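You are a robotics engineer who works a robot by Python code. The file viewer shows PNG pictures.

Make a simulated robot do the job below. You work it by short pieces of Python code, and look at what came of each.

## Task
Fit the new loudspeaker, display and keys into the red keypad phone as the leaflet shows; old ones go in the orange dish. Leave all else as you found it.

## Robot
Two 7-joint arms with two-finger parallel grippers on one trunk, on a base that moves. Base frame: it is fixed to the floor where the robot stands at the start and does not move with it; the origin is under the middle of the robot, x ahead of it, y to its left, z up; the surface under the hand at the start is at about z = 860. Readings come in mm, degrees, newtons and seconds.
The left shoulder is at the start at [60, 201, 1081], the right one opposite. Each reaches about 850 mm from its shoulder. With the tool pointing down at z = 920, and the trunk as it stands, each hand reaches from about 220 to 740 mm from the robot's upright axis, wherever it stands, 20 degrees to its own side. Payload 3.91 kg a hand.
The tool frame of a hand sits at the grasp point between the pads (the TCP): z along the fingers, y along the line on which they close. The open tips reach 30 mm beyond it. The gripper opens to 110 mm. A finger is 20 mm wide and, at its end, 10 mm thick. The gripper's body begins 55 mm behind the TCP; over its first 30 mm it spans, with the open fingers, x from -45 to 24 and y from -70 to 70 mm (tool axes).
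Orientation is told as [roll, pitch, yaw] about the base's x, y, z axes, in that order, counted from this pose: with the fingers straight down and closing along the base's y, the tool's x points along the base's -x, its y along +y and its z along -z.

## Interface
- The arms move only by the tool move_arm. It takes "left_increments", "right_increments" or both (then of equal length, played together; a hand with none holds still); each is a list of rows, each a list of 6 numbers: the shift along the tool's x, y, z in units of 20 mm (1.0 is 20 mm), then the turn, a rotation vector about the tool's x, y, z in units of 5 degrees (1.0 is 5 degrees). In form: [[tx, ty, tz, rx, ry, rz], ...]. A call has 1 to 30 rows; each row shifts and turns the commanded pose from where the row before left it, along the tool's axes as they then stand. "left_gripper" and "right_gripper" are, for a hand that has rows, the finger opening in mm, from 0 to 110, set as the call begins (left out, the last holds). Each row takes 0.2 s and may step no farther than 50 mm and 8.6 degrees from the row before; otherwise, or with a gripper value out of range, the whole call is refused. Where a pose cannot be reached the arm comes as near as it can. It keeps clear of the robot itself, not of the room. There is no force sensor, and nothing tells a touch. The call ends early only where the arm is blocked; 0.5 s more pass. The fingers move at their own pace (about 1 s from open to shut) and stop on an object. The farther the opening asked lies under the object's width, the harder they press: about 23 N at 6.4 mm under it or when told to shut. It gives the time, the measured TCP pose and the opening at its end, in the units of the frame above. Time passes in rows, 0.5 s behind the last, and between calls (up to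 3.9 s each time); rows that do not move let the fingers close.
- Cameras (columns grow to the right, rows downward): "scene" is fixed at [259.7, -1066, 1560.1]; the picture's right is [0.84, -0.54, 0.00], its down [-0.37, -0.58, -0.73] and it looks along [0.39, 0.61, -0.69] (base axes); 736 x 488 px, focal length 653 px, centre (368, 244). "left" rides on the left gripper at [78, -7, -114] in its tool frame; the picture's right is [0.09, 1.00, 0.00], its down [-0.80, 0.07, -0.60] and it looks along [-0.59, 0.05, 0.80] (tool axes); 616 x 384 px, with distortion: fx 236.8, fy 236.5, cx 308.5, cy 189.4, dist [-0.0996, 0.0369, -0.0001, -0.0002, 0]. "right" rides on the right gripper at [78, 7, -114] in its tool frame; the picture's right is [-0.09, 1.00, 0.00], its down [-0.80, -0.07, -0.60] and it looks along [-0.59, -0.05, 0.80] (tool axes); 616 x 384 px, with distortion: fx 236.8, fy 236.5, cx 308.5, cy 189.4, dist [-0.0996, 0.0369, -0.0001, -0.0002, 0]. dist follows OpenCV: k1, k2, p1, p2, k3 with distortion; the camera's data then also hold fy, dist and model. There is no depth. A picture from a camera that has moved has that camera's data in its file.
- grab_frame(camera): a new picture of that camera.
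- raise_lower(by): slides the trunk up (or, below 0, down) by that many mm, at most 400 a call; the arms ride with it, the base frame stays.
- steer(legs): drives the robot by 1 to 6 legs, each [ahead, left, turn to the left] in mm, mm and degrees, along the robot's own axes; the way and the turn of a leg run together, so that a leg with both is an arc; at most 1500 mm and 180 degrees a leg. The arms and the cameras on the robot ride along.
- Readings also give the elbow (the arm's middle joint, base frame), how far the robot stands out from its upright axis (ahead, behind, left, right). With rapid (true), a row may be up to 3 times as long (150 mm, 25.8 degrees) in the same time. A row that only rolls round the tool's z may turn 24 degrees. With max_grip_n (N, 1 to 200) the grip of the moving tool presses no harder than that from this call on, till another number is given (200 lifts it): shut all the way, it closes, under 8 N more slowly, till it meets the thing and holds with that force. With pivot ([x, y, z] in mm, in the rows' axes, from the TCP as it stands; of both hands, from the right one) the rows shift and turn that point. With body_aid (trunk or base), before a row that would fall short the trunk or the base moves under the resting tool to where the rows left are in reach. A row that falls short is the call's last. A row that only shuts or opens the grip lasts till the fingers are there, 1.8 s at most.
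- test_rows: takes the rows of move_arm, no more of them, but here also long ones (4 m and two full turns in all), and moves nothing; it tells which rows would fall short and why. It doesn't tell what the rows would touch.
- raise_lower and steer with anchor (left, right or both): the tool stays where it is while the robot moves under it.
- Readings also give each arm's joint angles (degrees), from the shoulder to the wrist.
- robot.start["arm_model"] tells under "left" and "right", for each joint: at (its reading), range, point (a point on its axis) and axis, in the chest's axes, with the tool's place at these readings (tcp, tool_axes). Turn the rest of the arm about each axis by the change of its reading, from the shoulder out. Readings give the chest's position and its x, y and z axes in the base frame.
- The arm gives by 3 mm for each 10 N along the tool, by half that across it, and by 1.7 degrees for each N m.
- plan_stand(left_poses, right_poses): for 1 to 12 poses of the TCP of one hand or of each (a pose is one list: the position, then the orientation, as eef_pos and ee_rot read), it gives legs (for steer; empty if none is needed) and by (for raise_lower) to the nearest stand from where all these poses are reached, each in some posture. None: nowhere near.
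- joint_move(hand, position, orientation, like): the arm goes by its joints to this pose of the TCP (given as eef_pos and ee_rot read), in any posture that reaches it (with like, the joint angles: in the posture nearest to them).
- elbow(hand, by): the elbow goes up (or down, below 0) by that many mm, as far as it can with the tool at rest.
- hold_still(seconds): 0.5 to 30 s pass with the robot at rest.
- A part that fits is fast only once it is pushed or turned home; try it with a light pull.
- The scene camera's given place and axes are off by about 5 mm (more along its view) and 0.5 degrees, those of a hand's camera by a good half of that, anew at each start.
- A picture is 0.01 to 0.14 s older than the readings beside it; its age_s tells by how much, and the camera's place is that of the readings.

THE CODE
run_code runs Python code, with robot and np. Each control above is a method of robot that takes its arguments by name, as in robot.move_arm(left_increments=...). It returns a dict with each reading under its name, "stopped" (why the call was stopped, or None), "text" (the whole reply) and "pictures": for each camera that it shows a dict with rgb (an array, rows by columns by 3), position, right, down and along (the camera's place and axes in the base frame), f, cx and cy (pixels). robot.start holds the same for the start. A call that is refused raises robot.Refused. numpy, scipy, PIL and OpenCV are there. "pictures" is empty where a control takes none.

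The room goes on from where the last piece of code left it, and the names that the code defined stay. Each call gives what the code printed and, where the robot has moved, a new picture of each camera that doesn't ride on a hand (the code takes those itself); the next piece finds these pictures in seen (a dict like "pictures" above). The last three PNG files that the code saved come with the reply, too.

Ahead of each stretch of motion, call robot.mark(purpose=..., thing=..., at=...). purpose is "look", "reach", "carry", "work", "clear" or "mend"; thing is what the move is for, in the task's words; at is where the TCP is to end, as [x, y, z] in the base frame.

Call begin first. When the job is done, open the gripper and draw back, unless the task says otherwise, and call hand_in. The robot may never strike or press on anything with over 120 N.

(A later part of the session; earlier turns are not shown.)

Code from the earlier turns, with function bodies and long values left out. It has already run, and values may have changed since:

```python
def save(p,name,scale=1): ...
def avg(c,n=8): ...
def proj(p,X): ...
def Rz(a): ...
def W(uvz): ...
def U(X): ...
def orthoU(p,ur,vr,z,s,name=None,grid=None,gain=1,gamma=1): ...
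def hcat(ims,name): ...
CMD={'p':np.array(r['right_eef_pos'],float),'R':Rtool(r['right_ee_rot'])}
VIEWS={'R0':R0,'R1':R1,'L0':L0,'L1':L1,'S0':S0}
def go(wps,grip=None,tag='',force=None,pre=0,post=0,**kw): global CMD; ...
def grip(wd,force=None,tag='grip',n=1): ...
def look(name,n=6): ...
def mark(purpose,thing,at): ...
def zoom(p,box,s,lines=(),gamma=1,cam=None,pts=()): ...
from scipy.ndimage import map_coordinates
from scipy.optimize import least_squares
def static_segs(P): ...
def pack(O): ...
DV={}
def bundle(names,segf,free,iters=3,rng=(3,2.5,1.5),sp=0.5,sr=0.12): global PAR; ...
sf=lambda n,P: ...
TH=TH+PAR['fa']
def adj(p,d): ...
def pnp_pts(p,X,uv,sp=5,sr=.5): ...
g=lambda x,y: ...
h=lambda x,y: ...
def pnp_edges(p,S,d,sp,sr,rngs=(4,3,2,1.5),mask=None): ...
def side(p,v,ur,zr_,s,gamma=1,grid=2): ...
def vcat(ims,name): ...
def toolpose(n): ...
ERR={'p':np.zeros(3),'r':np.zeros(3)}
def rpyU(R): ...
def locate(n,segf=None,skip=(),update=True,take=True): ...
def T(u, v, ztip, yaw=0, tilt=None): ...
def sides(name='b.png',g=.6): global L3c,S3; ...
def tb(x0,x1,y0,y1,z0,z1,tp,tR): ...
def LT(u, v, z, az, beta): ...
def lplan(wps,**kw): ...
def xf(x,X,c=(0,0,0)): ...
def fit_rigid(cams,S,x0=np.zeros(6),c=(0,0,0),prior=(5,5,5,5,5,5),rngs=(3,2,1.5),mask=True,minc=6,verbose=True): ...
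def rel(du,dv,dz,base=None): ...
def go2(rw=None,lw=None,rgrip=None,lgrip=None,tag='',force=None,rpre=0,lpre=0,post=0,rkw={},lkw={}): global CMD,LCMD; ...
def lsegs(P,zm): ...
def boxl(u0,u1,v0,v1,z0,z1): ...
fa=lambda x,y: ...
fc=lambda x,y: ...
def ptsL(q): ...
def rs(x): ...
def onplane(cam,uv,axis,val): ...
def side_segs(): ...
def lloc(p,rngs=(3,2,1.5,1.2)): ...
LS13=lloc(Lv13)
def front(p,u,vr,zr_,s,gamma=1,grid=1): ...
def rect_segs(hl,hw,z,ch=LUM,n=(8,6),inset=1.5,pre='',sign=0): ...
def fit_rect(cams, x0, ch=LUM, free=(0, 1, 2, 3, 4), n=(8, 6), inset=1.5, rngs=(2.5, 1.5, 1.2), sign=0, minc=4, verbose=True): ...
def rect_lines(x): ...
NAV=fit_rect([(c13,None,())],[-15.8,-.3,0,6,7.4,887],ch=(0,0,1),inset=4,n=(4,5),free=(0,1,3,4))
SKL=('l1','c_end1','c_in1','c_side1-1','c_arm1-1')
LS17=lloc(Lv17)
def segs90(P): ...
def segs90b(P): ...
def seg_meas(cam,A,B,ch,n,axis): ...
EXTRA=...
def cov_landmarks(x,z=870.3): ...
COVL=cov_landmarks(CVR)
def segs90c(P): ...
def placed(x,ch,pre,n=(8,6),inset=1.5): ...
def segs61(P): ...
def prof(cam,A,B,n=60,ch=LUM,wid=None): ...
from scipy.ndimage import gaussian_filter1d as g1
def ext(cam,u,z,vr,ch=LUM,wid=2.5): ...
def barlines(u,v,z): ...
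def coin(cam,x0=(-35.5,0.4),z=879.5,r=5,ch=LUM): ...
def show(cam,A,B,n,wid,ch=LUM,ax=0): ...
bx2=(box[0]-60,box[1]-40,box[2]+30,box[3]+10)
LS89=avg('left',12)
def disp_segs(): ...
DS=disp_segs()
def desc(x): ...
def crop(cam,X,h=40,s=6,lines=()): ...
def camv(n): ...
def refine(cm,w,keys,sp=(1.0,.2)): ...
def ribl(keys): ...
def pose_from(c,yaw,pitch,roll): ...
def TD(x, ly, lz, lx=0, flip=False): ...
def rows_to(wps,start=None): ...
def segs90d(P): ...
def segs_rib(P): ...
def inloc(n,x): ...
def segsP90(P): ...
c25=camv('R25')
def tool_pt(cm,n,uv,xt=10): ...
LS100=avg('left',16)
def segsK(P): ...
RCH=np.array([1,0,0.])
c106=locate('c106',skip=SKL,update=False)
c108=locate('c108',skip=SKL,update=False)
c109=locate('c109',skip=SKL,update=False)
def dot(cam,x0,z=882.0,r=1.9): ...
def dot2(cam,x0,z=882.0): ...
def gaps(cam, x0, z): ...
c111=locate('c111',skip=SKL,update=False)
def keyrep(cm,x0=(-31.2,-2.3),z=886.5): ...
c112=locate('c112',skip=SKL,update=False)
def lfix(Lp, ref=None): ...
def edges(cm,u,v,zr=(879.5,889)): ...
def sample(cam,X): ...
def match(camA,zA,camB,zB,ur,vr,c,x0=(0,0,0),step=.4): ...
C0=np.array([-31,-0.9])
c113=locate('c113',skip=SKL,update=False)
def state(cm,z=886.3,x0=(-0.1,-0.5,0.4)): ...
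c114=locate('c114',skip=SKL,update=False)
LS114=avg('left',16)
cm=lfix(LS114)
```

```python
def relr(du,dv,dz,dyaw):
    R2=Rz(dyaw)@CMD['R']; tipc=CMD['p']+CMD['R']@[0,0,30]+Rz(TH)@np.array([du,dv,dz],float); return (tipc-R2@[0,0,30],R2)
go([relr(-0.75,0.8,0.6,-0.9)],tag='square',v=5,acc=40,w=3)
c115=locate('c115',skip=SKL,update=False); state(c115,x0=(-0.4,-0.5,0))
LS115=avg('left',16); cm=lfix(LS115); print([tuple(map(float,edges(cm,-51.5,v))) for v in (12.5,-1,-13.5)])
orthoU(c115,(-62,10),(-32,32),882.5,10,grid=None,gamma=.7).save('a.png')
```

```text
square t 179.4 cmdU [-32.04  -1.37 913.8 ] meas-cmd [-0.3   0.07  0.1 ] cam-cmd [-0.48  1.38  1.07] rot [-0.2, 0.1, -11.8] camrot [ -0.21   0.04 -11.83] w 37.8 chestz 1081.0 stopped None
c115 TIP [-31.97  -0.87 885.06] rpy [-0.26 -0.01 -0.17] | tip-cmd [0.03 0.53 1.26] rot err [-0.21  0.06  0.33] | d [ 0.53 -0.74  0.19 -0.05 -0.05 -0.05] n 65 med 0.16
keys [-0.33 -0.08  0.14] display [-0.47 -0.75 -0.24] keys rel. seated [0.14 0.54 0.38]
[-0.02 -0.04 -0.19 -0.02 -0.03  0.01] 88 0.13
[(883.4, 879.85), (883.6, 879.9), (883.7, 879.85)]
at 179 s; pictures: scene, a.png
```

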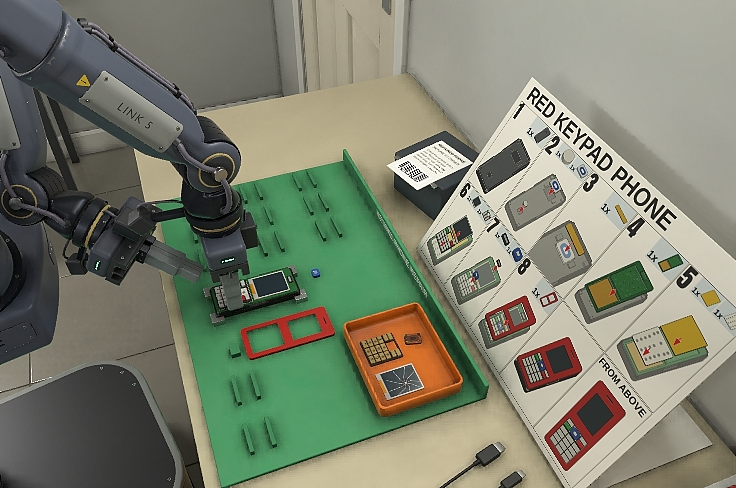

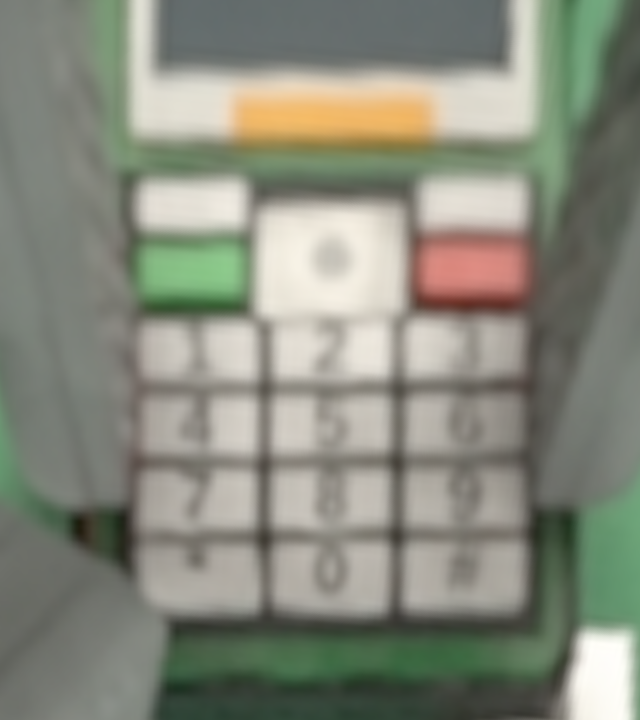

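```python
grip(44,force=10,tag='release')
c116=locate('c116',skip=SKL,update=False); state(c116,z=886.15,x0=(-0.4,-0.1,0))
LS116=avg('left',20); cm=lfix(LS116); print([tuple(map(float,edges(cm,-51.5,v))) for v in (12.5,-1,-13.5)])
orthoU(c116,(-62,10),(-32,32),882.5,10,grid=None,gamma=.7).save('a.png')
vcat([zoom(L_,(bx2[0],bx2[1]+25,bx2[2],bx2[3]-15),7,gamma=.8).rotate(180) for L_ in (LS116,LS17)],'b.png')
```

```text
release t 180.2 cmdU [-32.04  -1.37 913.8 ] meas-cmd [-0.73 -0.33  0.3 ] cam-cmd [-0.24 -0.5   0.83] rot [-0.2, 0.2, -12.4] camrot [ -0.14   0.06 -12.39] w 43.9 chestz 1081.0 stopped None
c116 TIP [-32.38  -1.25 885.18] rpy [-0.2   0.04 -0.68] | tip-cmd [-0.38  0.15  1.38] rot err [-0.15  0.11 -0.18] | d [-0.08  0.72  0.55 -0.06 -0.03  0.  ] n 66 med 0.17
keys [-0.76 -0.06 -0.42] display [-0.92 -0.77 -0.23] keys rel. seated [ 0.16  0.59 -0.19]
[-0.02 -0.03 -0.04 -0.01 -0.02  0.01] 89 0.15
[(885.45, 879.9), (885.3, 879.85), (883.4, 879.85)]
at 180 s; pictures: scene, a.png, b.png
```

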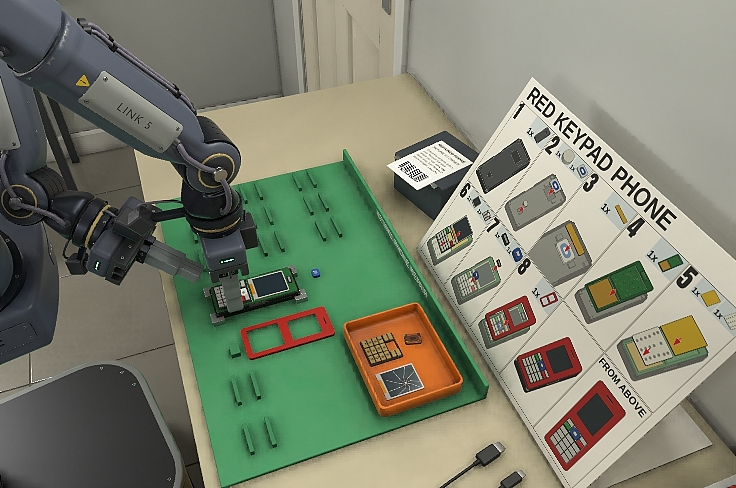

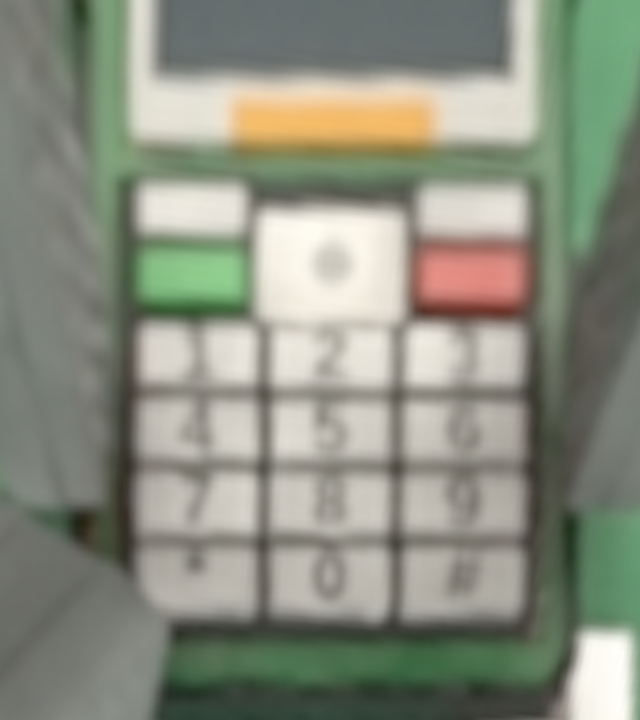

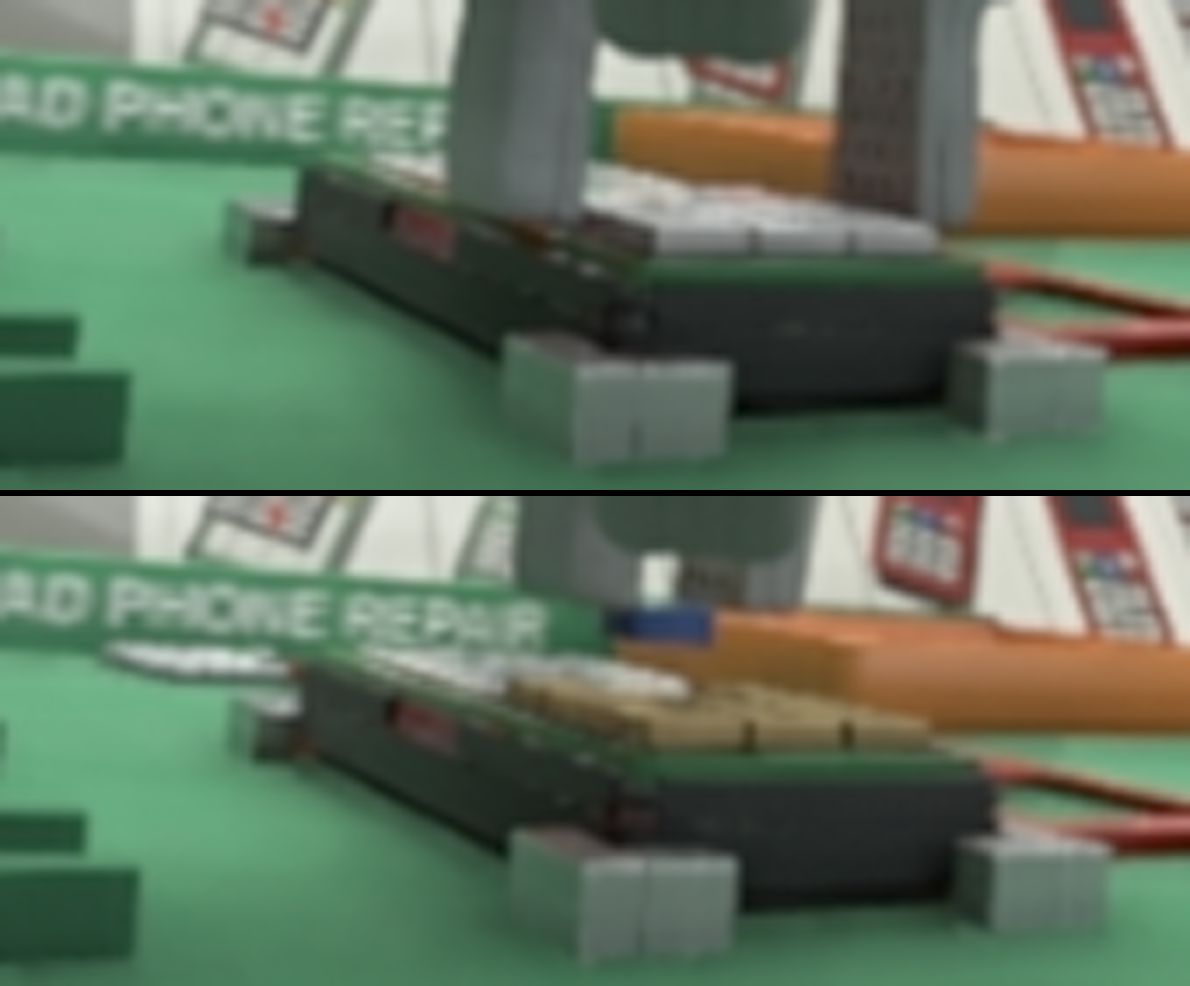

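```python
def edges(cm,u,v,zr=(879.5,889)):
    P_,y=prof(cm,(u,v,zr[0]),(u,v,zr[1]),191,wid=(0,4,0),ch=RCH); z=P_[:,2]; g=np.gradient(g1(y,4),z)
    m=(z>882)&(z<884.5); return round(float(z[np.argmax(np.where(m,g,-1e9))]),2)
print([edges(cm,-52.2,v) for v in (12.5,-1,-13.5)])
mark('clear','new keys',rel(0,0,8)[0])
go([rel(0,0,8)],tag='up',acc=400)
c117=locate('c117',skip=SKL,update=False); state(c117,z=886.15,x0=(-0.7,-0.1,-.4))
ERR['p']=np.array([-0.7,0.9,0.8]); ERR['r']=np.array([0.0,0.1,0.0])
mark('reach','blue nav key',T(92.4,11.9,869.7,0)[0])
go([T(-10,0,898,0),T(92.4,11.9,896,0),T(92.4,11.9,877,0)],grip=19,tag='over nav',blend=12,vend=200)
p=look('c118'); save(p,'a.png',2)
LS118=avg('left',20); vcat([zoom(L_,(bx2[0],bx2[1]+25,bx2[2],bx2[3]-15),7,gamma=.8).rotate(180) for L_ in (LS118,LS17)],'b.png')
```

```text
[883.4, 883.5, 883.5]
up t 181.1 cmdU [-32.04  -1.37 921.8 ] meas-cmd [1.64 0.06 1.5 ] cam-cmd [0.36 0.87 0.75] rot [-0.2, 0.1, -12.4] camrot [ -0.14   0.05 -12.29] w 43.9 chestz 1081.0 stopped None
c117 TIP [-31.9   -0.95 893.27] rpy [-0.24  0.07 -0.71] | tip-cmd [0.1  0.45 1.47] rot err [-0.19  0.14 -0.21] | d [-0.18 -0.33  0.72 -0.1   0.02 -0.12] n 72 med 0.15
keys [-0.63 -0.05 -0.48] display [-0.85 -0.69 -0.4 ] keys rel. seated [ 0.22  0.42 -0.08]
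over nav t 183.0 cmdU [ 93.05  11.   906.2 ] meas-cmd [-1.33 -0.37  0.7 ] cam-cmd [-0.09 -0.42  0.49] rot [0.0, -0.2, -11.9] camrot [ -0.01  -0.36 -11.71] w 18.5 chestz 1080.7 stopped None
at 183 s; pictures: scene, a.png, b.png
```

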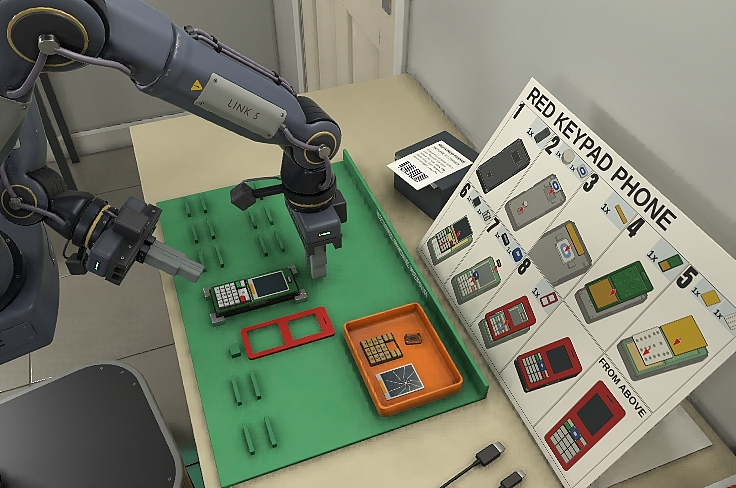

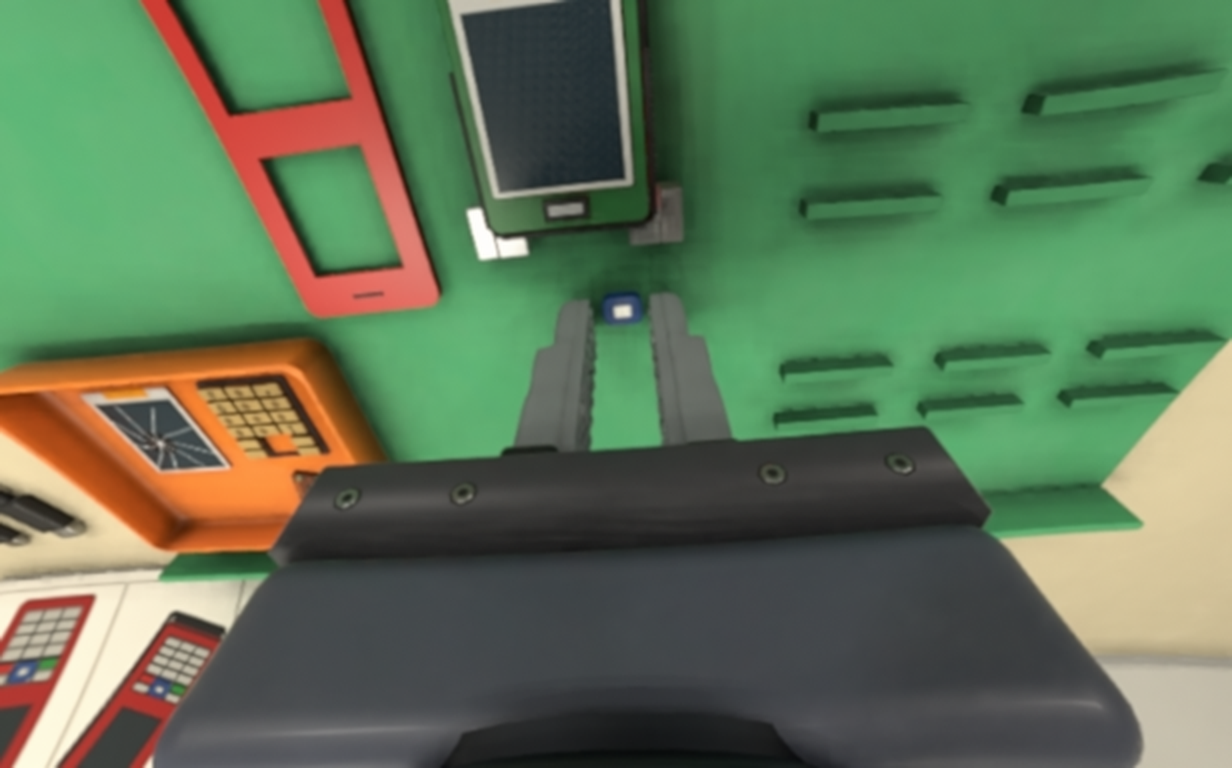

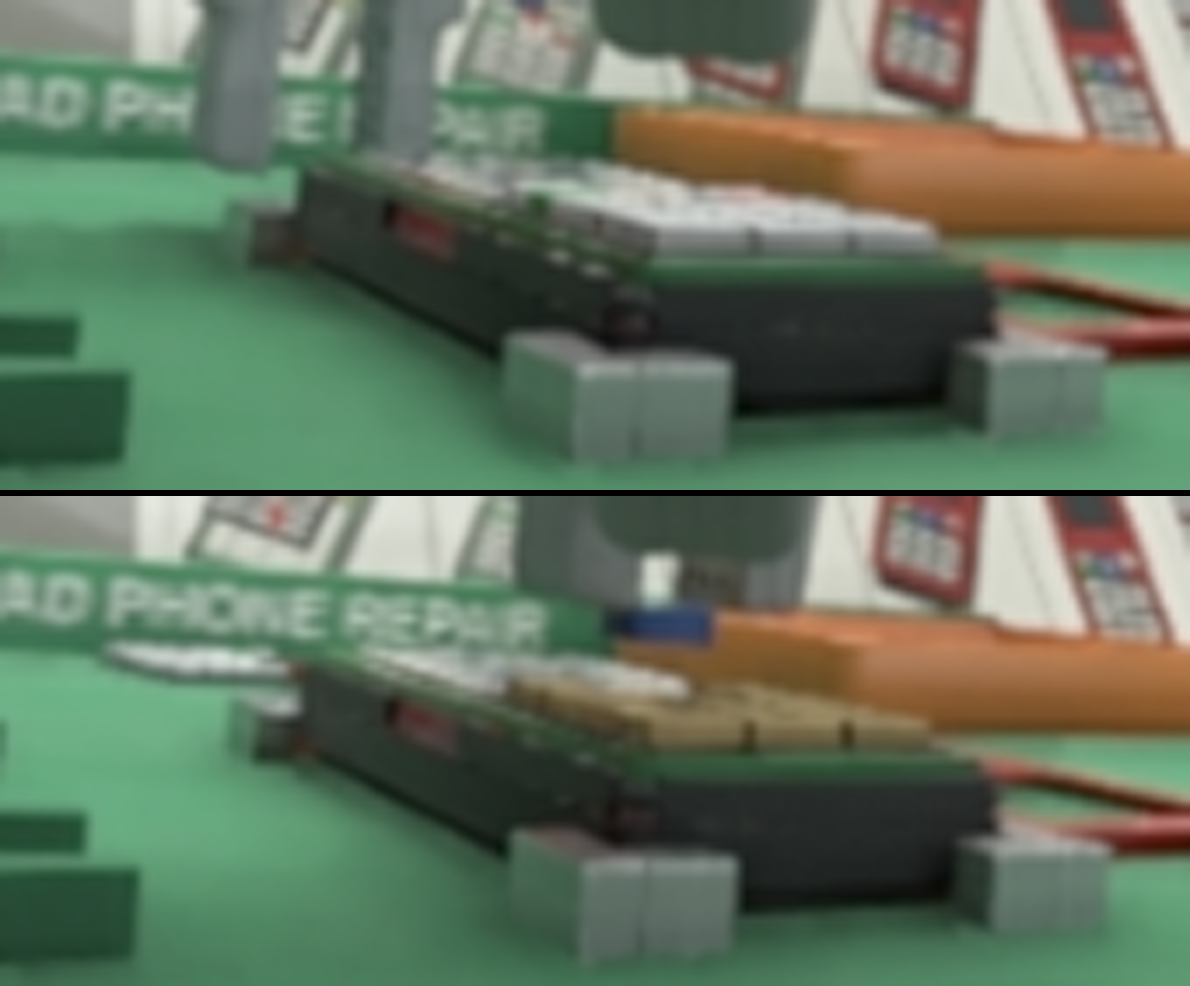

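```python
print(EXTRA, NAV)
def segsN(P):
    S={k:v for k,v in static_segs(P).items() if k[:2] in('l2','l3') and k[-1]!='2'}
    S.update({k:v for k,v in segs90(P).items() if k in('c_top1','c_top-1','c_side11','c_side-11','c_arm11')}); S.update({k:COVL[k] for k in('x_covL','x_covR','x_covF')}); return S
c118=locate('c118',segsN,take=False,update=False)
NZ=EXTRA['x_navL'][0][2]
N118=fit_rect([(c118,None,())],[92.4,11.9,0,3,3.3,NZ],free=(0,1,3,4),n=(4,4),inset=1,ch=RCH,rngs=(2,1.2))
x118,L118=fit_rigid([(c118,p['w'],('oN',))],DS,pose_from([20.6,-1.1,884.7],0,0,0),rngs=(1.5,1.2,1.0),prior=(9,)*6); desc(x118)
E118=fit_rect([(c118,None,())],[50.8,-1,0,1.8,5.05,884],free=(0,1,3,4),n=(2,5),inset=.8,ch=RCH,rngs=(2,1.2))
hcat([zoom(p,(280,130,345,180),9,lines=rect_lines(N118),cam=c118),orthoU(c118,(0,70),(-34,34),883,9,grid=None,gamma=.7)],'a.png')
```

```text
{'x_navL': (array([ 91.27743919,  14.97805228, 869.5859019 ]), array([ 93.69268461,  14.97805228, 869.5859019 ]), (0.3, 0.59, 0.11), 2), 'x_navR': (array([ 93.69268461,   8.53689607, 869.5859019 ]), array([ 91.27743919,   8.53689607, 869.5859019 ]), (0.3, 0.59, 0.11), 2), 'x_navF': (array([ 94.89268461,  13.77805228, 869.5859019 ]), array([ 94.89268461,   9.73689607, 869.5859019 ]), (0.3, 0.59, 0.11), 2), 'x_navN': (array([ 90.07743919,   9.73689607, 869.5859019 ]), array([ 90.07743919,  13.77805228, 869.5859019 ]), (0.3, 0.59, 0.11), 2)} [-15.65968039  -0.48088734   0.           5.64048834   7.02555713 887.        ]
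c118 TIP [ 92.62  11.43 877.07] rpy [-0.05 -0.32 -0.04] | tip-cmd [-0.48  0.43  0.87] rot err [-0.05 -0.22 -0.04] | d [-0.5   0.88  0.38 -0.04  0.04 -0.04] n 89 med 0.1
rect u,v,yaw,hl,hw,z [ 92.57  11.74   0.     2.44   3.18 869.59] sd [0.07 0.07 0.07 0.07]
    {'L': (4, -0.01), 'R': (4, -0.01), 'F': (4, 0.01), 'N': (4, -0.02)}
pose [ 20.02  -1.13 885.46   2.03  -0.32   0.04] sd [0.07 0.03 0.3  0.82 0.8  0.17]
    {'oL': (9, -0.04), 'oR': (10, 0.04), 'sL': (10, 0.07), 'sR': (10, -0.0), 'sF': (8, -0.09), 'sN': (3, -0.08)}
centre [ 20.02  -1.13 885.46] yaw 0.04 pitch(long) 0.32 roll(y up) 2.03 corners [[45.3, -21.1, 884.9], [-5.3, -21.1, 884.6], [-5.3, 18.8, 886.0], [45.3, 18.9, 886.3]]
rect u,v,yaw,hl,hw,z [ 50.06  -1.21   0.     1.58   5.1  884.  ] sd [0.05 0.07 0.05 0.07]
    {'L': (2, 0.0), 'R': (2, 0.0), 'F': (5, 0.03), 'N': (5, 0.03)}
at 183 s; pictures: a.png
```

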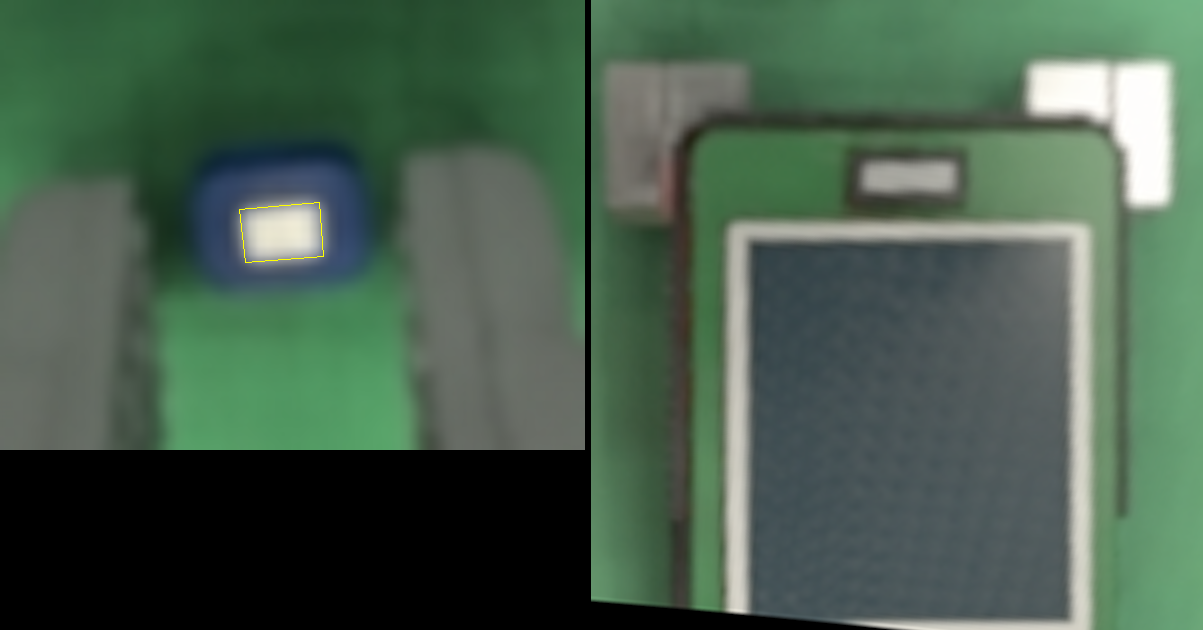

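```python
ims=[]
for nme,Lp,v in (('old',LS17,19.6),('100',LS100,19.6),('118',LS118,18.9),('89 (no display)',LS89,19.6)):
    cm=lfix(Lp); ims.append(side(cm,v,(-12,56),(878,890),18,gamma=.8,grid=1))
    out=[]
    for u in (5,20,35):
        P_,y=prof(cm,(u,v,880),(u,v,887),141,wid=(6,0,0),ch=(0,0,1)); y=g1(y,3); z=P_[:,2]; out.append(round(float(z[np.argmax(np.gradient(y)[:110])]),2))
    print(nme,out)
vcat(ims[:3],'a.png')
```

```text
[-0.07  0.92 -0.08 -0.   -0.03 -0.01] 86 0.13
old [884.0, 884.05, 881.75]
[-0.01  0.01 -0.16 -0.01 -0.04  0.  ] 83 0.13
100 [884.05, 884.1, 884.1]
[-0.04  0.04 -0.22 -0.01 -0.06  0.  ] 84 0.12
118 [884.05, 884.05, 882.2]
[-0.05 -0.03 -0.19 -0.01 -0.04  0.01] 86 0.13
89 (no display) [881.9, 884.65, 883.3]
at 183 s; pictures: a.png
```

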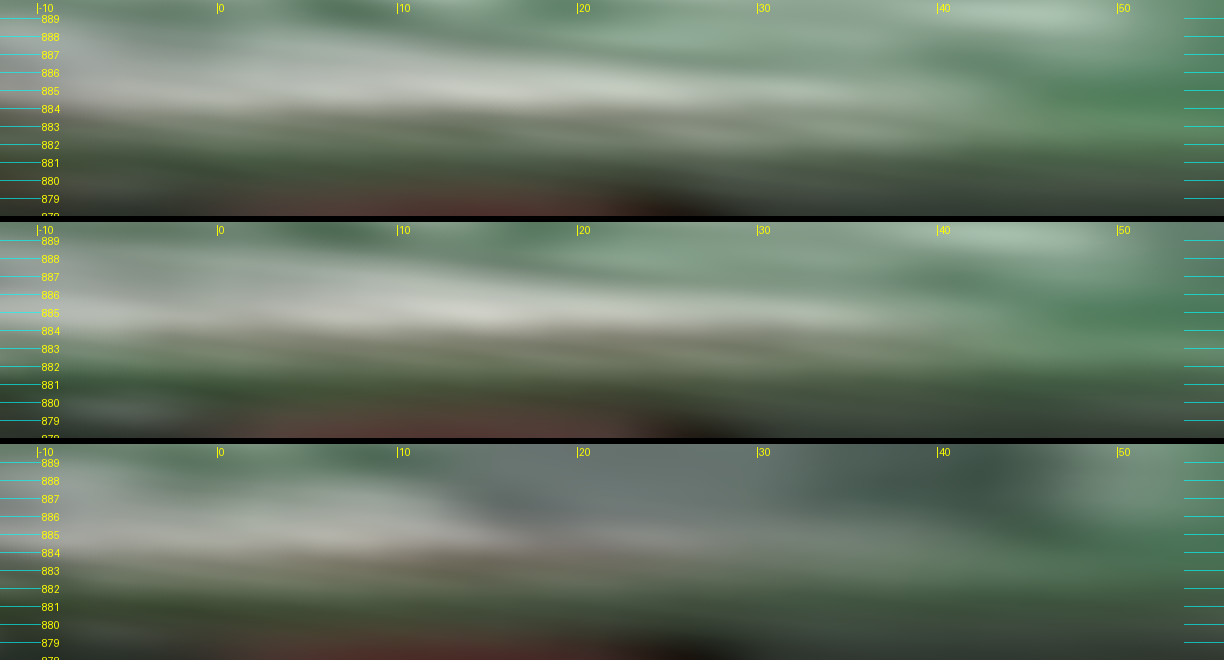

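```python
ERR['p']=np.array([-0.5,0.45,0.95]); ERR['r']=np.array([-0.05,-0.1,-0.04])
go([T(92.4,11.75,869.4,0)],tag='down',vend=80,acc=250)
c119=locate('c119',segsN,update=False)
N119=fit_rect([(c119,None,())],[92.4,11.9,0,2.44,3.2,NZ],free=(0,1,3,4),n=(4,4),inset=1,ch=RCH,rngs=(2,1.2))
hcat([zoom(VIEWS['c119'],(275,130,350,185),9),zoom(VIEWS['R16'] if 'R16' in VIEWS else VIEWS['R17'],(275,130,350,185),9)],'a.png')
for nme in ('R15','R16','R17','R18','R19'):
    if nme in DV:
        tp,tR=toolpose(nme); print(nme,U(tp+tR@[0,0,30]).round(2),VIEWS[nme]['w'])
```

```text
down t 183.9 cmdU [ 92.95  11.27 898.45] meas-cmd [-0.4  -1.19  1.05] cam-cmd [ 0.16 -0.65  0.75] rot [0.3, 0.3, -11.7] camrot [  0.3    0.2  -11.64] w 18.5 chestz 1080.7 stopped None
c119 TIP [ 92.68  11.47 869.71] rpy [ 0.15  0.14 -0.04] | tip-cmd [-0.22  0.17  1.26] rot err [ 0.1   0.04 -0.08] | d [-0.36  0.77  0.52 -0.14 -0.06 -0.11] n 87 med 0.11
rect u,v,yaw,hl,hw,z [ 92.52  11.81   0.     2.4    3.15 869.59] sd [0.07 0.06 0.07 0.06]
    {'L': (4, 0.0), 'R': (4, -0.03), 'F': (4, -0.03), 'N': (4, -0.01)}
R15 [-15.04  -0.39 886.82] 13.6
R16 [-15.57  -0.33 889.4 ] 13.5
R17 [-15.21  -0.47 896.88] 13.5
R18 [ 92.06  12.15 870.67] 13.5
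R19 [ 92.25  11.97 869.73] 45.3
at 184 s; pictures: scene, a.png
```

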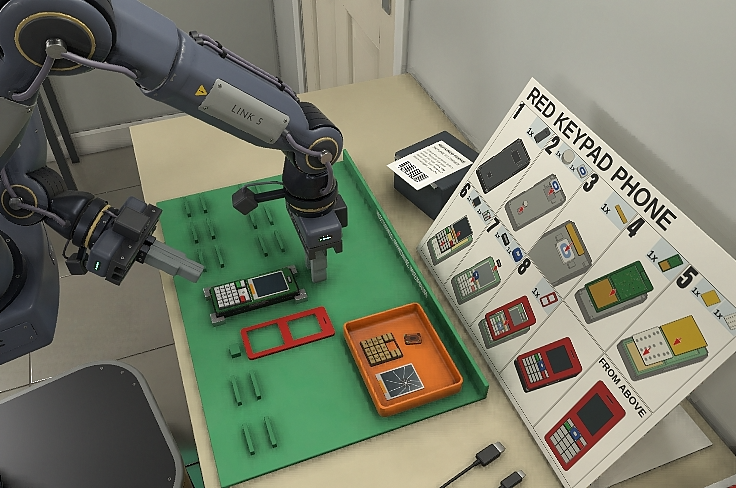

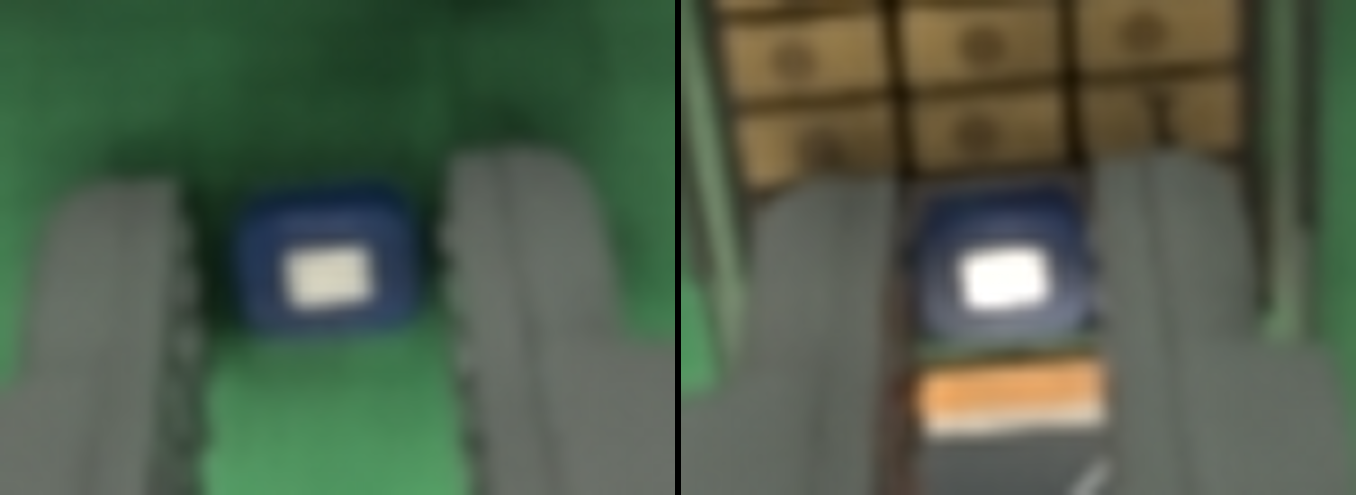

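```python
go([rel(0,0.2,-0.8)],grip=4,force=9,post=3,tag='close')
c120=locate('c120',segsN,update=False)
N120=fit_rect([(c120,None,())],[92.4,11.9,0,2.44,3.2,NZ],free=(0,1,3,4),n=(4,4),inset=1,ch=RCH,rngs=(2,1.2))
assert 12.6<VIEWS['c120']['w']<14.3
mark('carry','blue nav key',T(-16,-1,886.8,0)[0])
go([rel(0,0,7)],tag='lift',acc=200)
p=look('c121')
hcat([zoom(VIEWS['c120'],(275,130,350,185),9),zoom(p,(275,130,350,185),9)],'a.png')
```

```text
close t 185.7 cmdU [ 92.95  11.47 897.65] meas-cmd [ 0.14 -0.05 -1.05] cam-cmd [-0.99  0.1  -0.04] rot [0.4, 0.3, -11.7] camrot [  0.38   0.18 -11.64] w 13.2 chestz 1080.7 stopped None
c120 TIP [ 93.04  12.1  868.23] rpy [ 0.24  0.14 -0.03] | tip-cmd [0.14 0.6  0.58] rot err [ 0.19  0.04 -0.07] | d [ 1.16  0.41  0.62 -0.14 -0.05 -0.1 ] n 87 med 0.1
rect u,v,yaw,hl,hw,z [ 93.24  11.97   0.     2.43   3.16 869.59] sd [0.07 0.06 0.07 0.06]
    {'L': (4, -0.0), 'R': (4, -0.01), 'F': (4, 0.01), 'N': (4, 0.02)}
lift t 186.4 cmdU [ 92.95  11.47 904.65] meas-cmd [-1.47 -0.18  1.05] cam-cmd [ 0.24 -1.06  1.16] rot [0.4, 0.3, -11.7] camrot [  0.29   0.11 -11.71] w 13.2 chestz 1080.7 stopped None
at 186 s; pictures: scene, a.png
```

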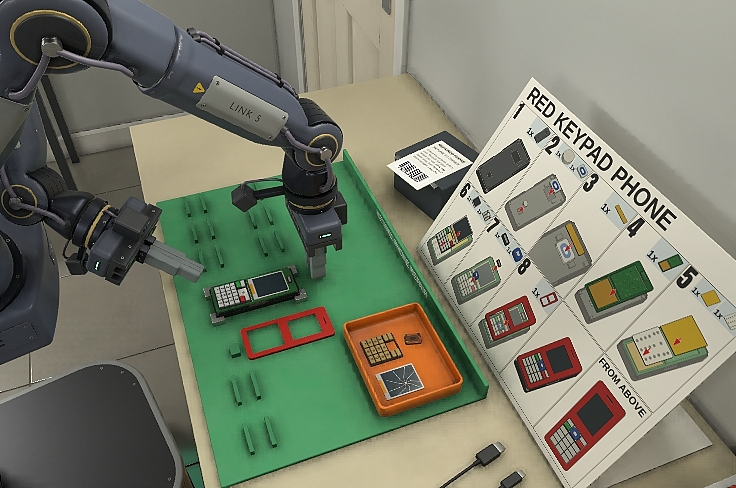

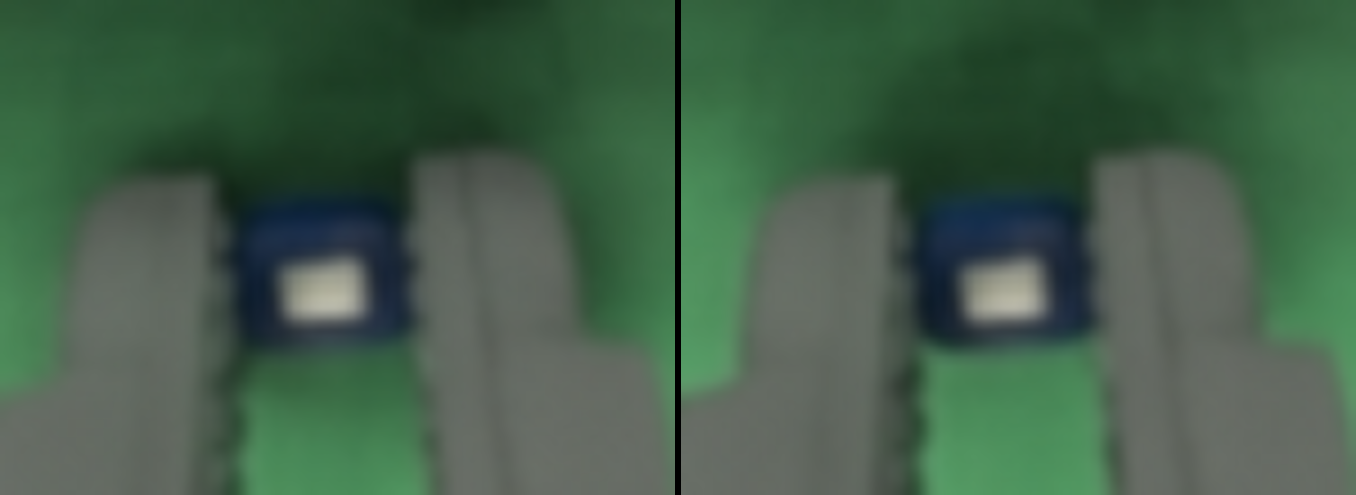

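```python
def hole(cm,v0):
    P_,y=prof(cm,(-12,v0,882.3),(-6,v0,882.3),121,wid=(0,4,0),ch=(0,0,1)); uf=P_[np.argmin(np.gradient(g1(y,4))),0]
    P_,y=prof(cm,(-12.5,v0+5,882.3),(-12.5,v0+10,882.3),101,wid=(1.5,0,0),ch=(0,0,1)); vl=P_[np.argmin(np.gradient(g1(y,4))),1]
    P_,y=prof(cm,(-12.5,v0-5,882.3),(-12.5,v0-10,882.3),101,wid=(1.5,0,0),ch=(0,0,1)); vr=P_[np.argmin(np.gradient(g1(y,4))),1]
    return np.round([uf,vl,vr,(vl+vr)/2],2)
print('old',hole(c25,-0.7),'new',hole(c116,-1),hole(c117,-1))
print('old rows/cols',[a.mean().round(2) for a in gaps(c25,(-31.1,-.7),886.15)],'new',[a.mean().round(2) for a in gaps(c117,(-32.2,-1),886.15)],gaps(c117,(-32.2,-1),886.15))
for nme in ('R13','R14','R15'):
    if nme in DV:
        cm=camv(nme); print(nme,VIEWS[nme]['w']); fit_rect([(cm,None,())],[-15.3,-0.5,0,2.44,3.2,886.3],free=(0,1,3,4),n=(4,4),inset=1,ch=np.array([1,0,0.]),rngs=(2,1.2)); print([a.mean().round(2) for a in gaps(cm,(-31.1,-.7),886.15)])
```

```text
old [-9.55  6.9  -8.1  -0.6 ] new [-10.75   6.25  -8.4   -1.08] [-10.55   6.25  -8.4   -1.08]
old rows/cols [np.float64(-37.5), np.float64(-0.66)] new [np.float64(-38.55), np.float64(-0.85)] (array([-45.7 , -45.7 , -38.75, -38.55, -31.35, -31.25]), array([-7.25, -7.4 ,  5.65,  5.6 ]))
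R13 59.9
rect u,v,yaw,hl,hw,z [-15.26  -0.56   0.     2.36   3.3  886.3 ] sd [0.08 0.07 0.08 0.07]
    {'L': (4, -0.0), 'R': (4, -0.0), 'F': (4, 0.0), 'N': (4, 0.01)}
[np.float64(-37.36), np.float64(-0.64)]
R14 19.2
rect u,v,yaw,hl,hw,z [-15.3   -0.67   0.     2.36   3.21 886.3 ] sd [0.08 0.06 0.08 0.06]
    {'L': (4, -0.0), 'R': (4, -0.02), 'F': (4, 0.02), 'N': (4, 0.01)}
[np.float64(-37.23), np.float64(-0.57)]
R15 13.6
rect u,v,yaw,hl,hw,z [-14.91  -0.42   0.     2.44   3.19 886.3 ] sd [0.08 0.06 0.08 0.06]
    {'L': (4, -0.01), 'R': (4, 0.0), 'F': (4, -0.03), 'N': (4, -0.01)}
[np.float64(-37.51), np.float64(-0.05)]
at 186 s; pictures: none, as the robot has not moved
```

```python
a_=rel(0,0,22)
ERR['p']=np.array([-0.2,0.4,1.1]); ERR['r']=np.array([0.05,0.05,-0.05])
go([a_,T(-16.7,-0.82,899,-0.1),T(-16.7,-0.82,890.0,-0.1)],tag='over hole',blend=10,v=160,acc=400,vend=100)
c122=locate('c122',skip=SKL); p=VIEWS['c122']
tp,tR=toolpose('c122'); tip=U(tp+tR@[0,0,30])
N122=fit_rect([(c122,None,())],[tip[0]+.2,tip[1],0,2.44,3.2,tip[2]+1.36],free=(0,1,3,4),n=(4,4),inset=1,ch=RCH,rngs=(2,1.2))
print(gaps(c122,(-32.2,-1),886.15))
hcat([zoom(p,(265,100,360,195),7,gamma=.8),zoom(VIEWS['R16'],(265,100,360,195),7,gamma=.8)],'a.png')
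LS122=avg('left',16); vcat([zoom(L_,(bx2[0],bx2[1]+25,bx2[2],bx2[3]-15),7,gamma=.8).rotate(180) for L_ in (LS122,)],'b.png')
```

```text
over hole t 188.8 cmdU [-16.53  -1.19 918.9 ] meas-cmd [-1.3  -0.67  0.4 ] cam-cmd [-1.13  0.43  1.7 ] rot [-0.1, 0.4, -11.8] camrot [  0.04   0.22 -11.7 ] w 13.2 chestz 1080.7 stopped None
c122 TIP [-16.75  -0.97 890.58] rpy [-0.12  0.32 -0.06] | tip-cmd [-0.25  0.25  1.68] rot err [-0.07  0.37 -0.01] | d [ 1.07 -0.15 -0.01 -0.16  0.1  -0.07] n 78 med 0.1
rect u,v,yaw,hl,hw,z [-16.56  -1.06   0.     2.35   3.19 891.94] sd [0.07 0.07 0.07 0.07]
    {'L': (4, 0.0), 'R': (4, 0.02), 'F': (4, 0.02), 'N': (4, -0.0)}
(array([-45.75, -45.75, -38.75, -38.55, -31.35, -31.5 ]), array([-7.3 , -7.4 ,  5.65,  5.45]))
at 189 s; pictures: scene, a.png, b.png
```

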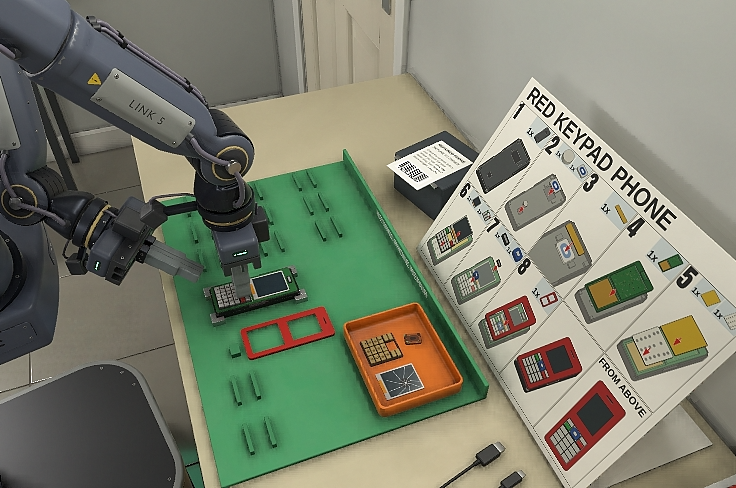

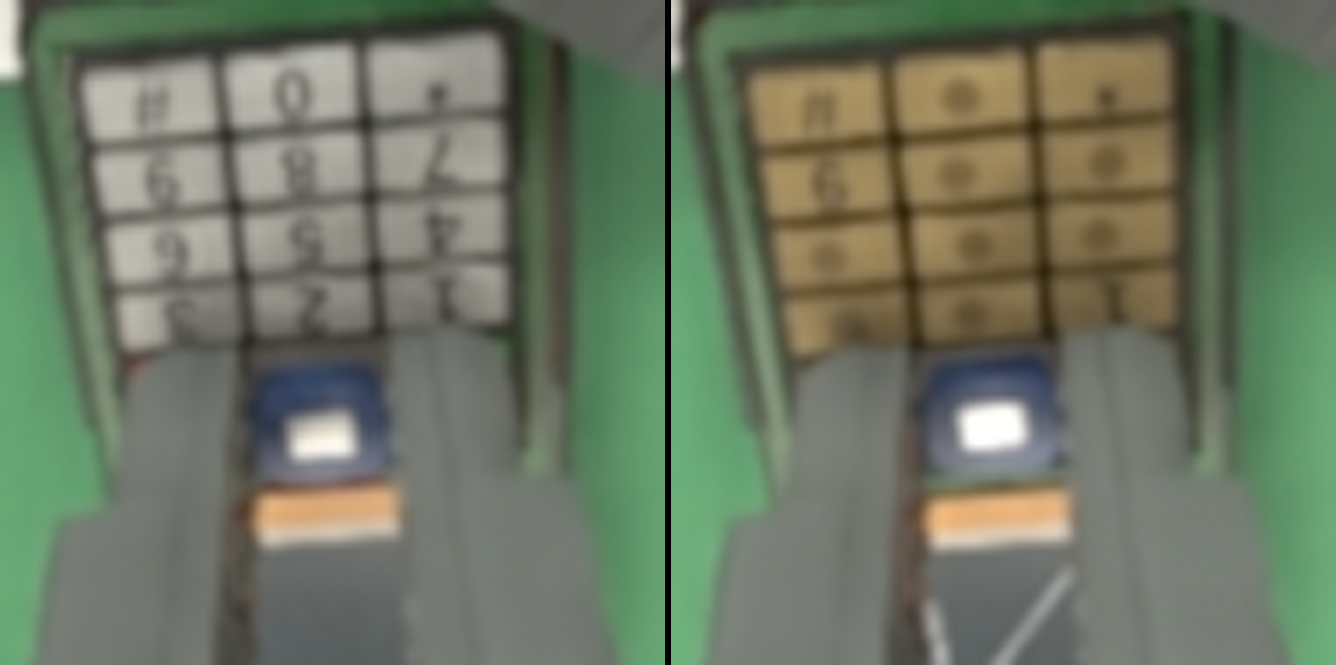

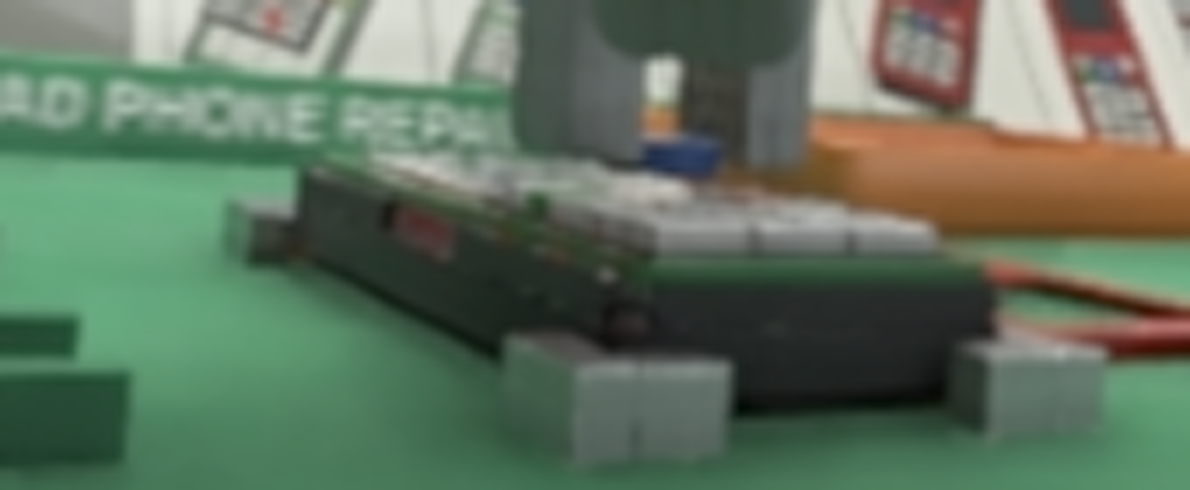

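```python
go([rel(0,0.05,-3.6)],tag='lower',v=10,acc=60)
go([rel(0,0,0.8)],tag='unload')
c123=locate('c123',skip=SKL,update=False); p=VIEWS['c123']
tp,tR=toolpose('c123'); tip=U(tp+tR@[0,0,30])
N123=fit_rect([(c123,None,())],[tip[0]+.2,tip[1],0,2.44,3.2,tip[2]+1.36],free=(0,1,3,4),n=(4,4),inset=1,ch=RCH,rngs=(2,1.2))
print(gaps(c123,(-32.2,-1),886.15))
hcat([zoom(p,(265,100,360,195),7,gamma=.8),zoom(VIEWS['R15'],(265,100,360,195),7,gamma=.8)],'a.png')
```

```text
lower t 189.9 cmdU [-16.53  -1.14 915.3 ] meas-cmd [-0.07 -0.26  1.8 ] cam-cmd [-0.49  0.75  2.18] rot [-0.1, 0.4, -11.8] camrot [ -0.03   0.31 -11.68] w 13.2 chestz 1080.7 stopped None
unload t 190.2 cmdU [-16.53  -1.14 916.1 ] meas-cmd [ 0.02 -0.66  1.1 ] cam-cmd [-0.51  0.43  1.5 ] rot [-0.1, 0.4, -11.8] camrot [ -0.02   0.3  -11.7 ] w 13.2 chestz 1080.7 stopped None
c123 TIP [-16.85  -0.86 887.16] rpy [-0.13  0.28 -0.08] | tip-cmd [-0.35  0.31  1.06] rot err [-0.08  0.33 -0.03] | d [ 0.33 -0.08 -0.43 -0.11 -0.02 -0.09] n 77 med 0.12
rect u,v,yaw,hl,hw,z [-16.64  -0.95   0.     2.34   3.22 888.52] sd [0.08 0.07 0.08 0.07]
    {'L': (4, -0.01), 'R': (4, -0.0), 'F': (4, 0.02), 'N': (4, 0.01)}
(array([-45.9 , -45.8 , -38.65, -38.7 , -31.6 , -31.3 ]), array([-7.3 , -7.35,  5.6 ,  5.5 ]))
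at 190 s; pictures: scene, a.png
```

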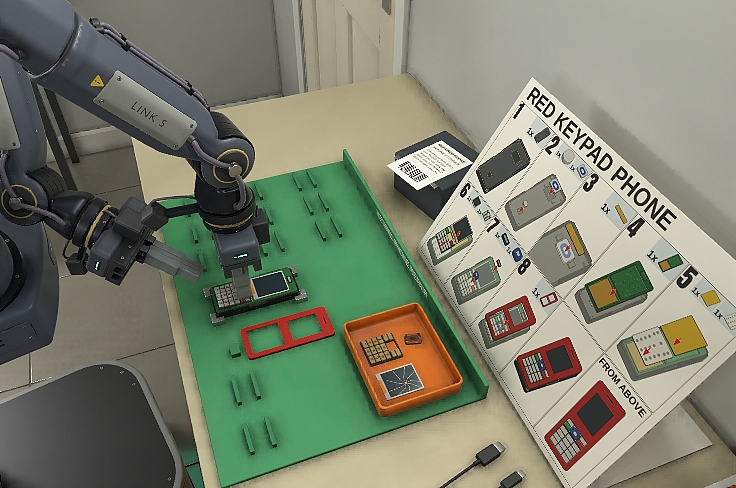

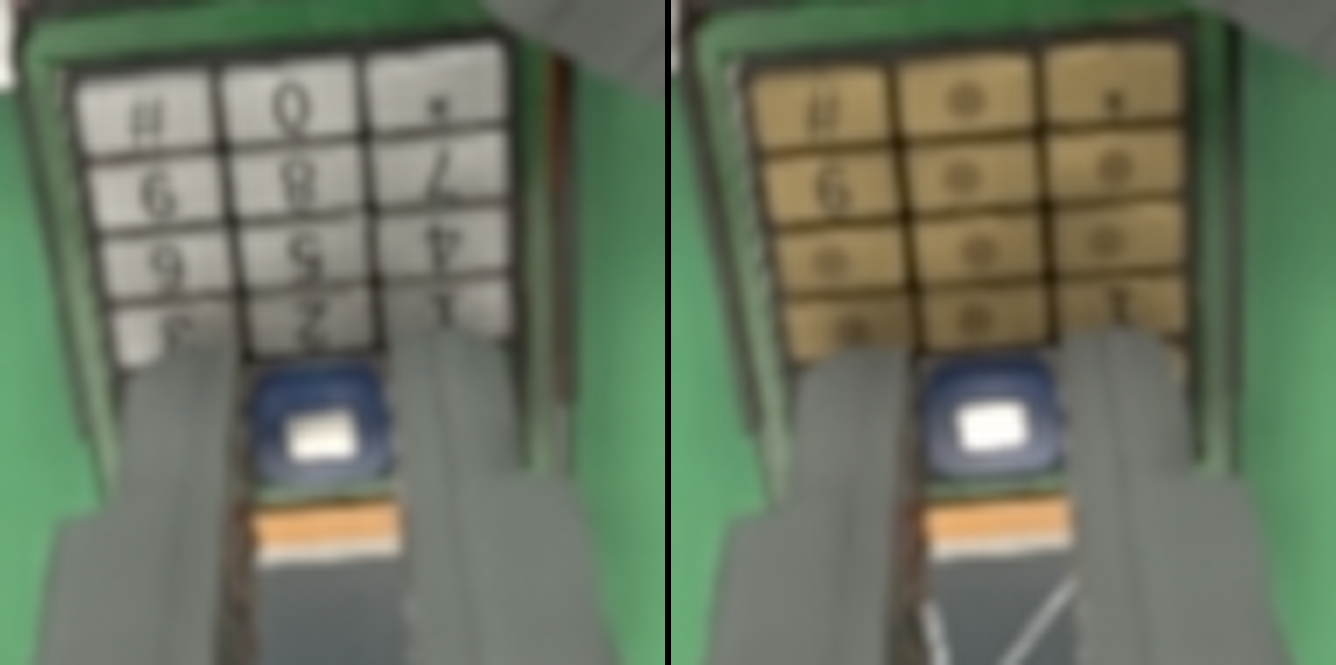

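```python
mark('clear','blue nav key',rel(0,0,10)[0])
grip(18,tag='release')
c124=locate('c124',skip=SKL,update=False); p=VIEWS['c124']
N124=fit_rect([(c124,None,())],[-16.6,-0.95,0,2.44,3.2,886.3],free=(0,1,2,3,4),n=(4,4),inset=1,ch=RCH,rngs=(2,1.2))
print(gaps(c124,(-32.2,-1),886.15))
hcat([zoom(p,(265,100,360,195),7,gamma=.8),zoom(VIEWS['R14'],(265,100,360,195),7,gamma=.8)],'a.png')
LS124=avg('left',16); vcat([zoom(L_,(bx2[0],bx2[1]+25,bx2[2],bx2[3]-15),7,gamma=.8).rotate(180) for L_ in (LS124,LS13)],'b.png')
```

```text
release t 191.5 cmdU [-16.53  -1.14 916.1 ] meas-cmd [-0.25 -1.84  0.8 ] cam-cmd [-0.59  0.22  0.32] rot [-0.1, 0.1, -11.8] camrot [ -0.07  -0.01 -11.74] w 18.8 chestz 1080.7 stopped None
c124 TIP [-16.74  -1.34 887.51] rpy [-0.16  0.01 -0.08] | tip-cmd [-0.24 -0.17  1.41] rot err [-0.11  0.06 -0.03] | d [ 0.39 -0.33  1.08 -0.09  0.02 -0.05] n 78 med 0.14
rect u,v,yaw,hl,hw,z [-16.45  -1.22  -1.22   2.36   3.17 886.3 ] sd [0.09 0.07 2.35 0.09 0.07]
    {'L': (4, -0.0), 'R': (4, -0.01), 'F': (4, 0.03), 'N': (4, 0.01)}
(array([-45.9 , -45.85, -38.75, -38.8 , -31.6 , -31.5 ]), array([-7.3 , -7.35,  5.65,  5.55]))
at 192 s; pictures: scene, a.png, b.png
```

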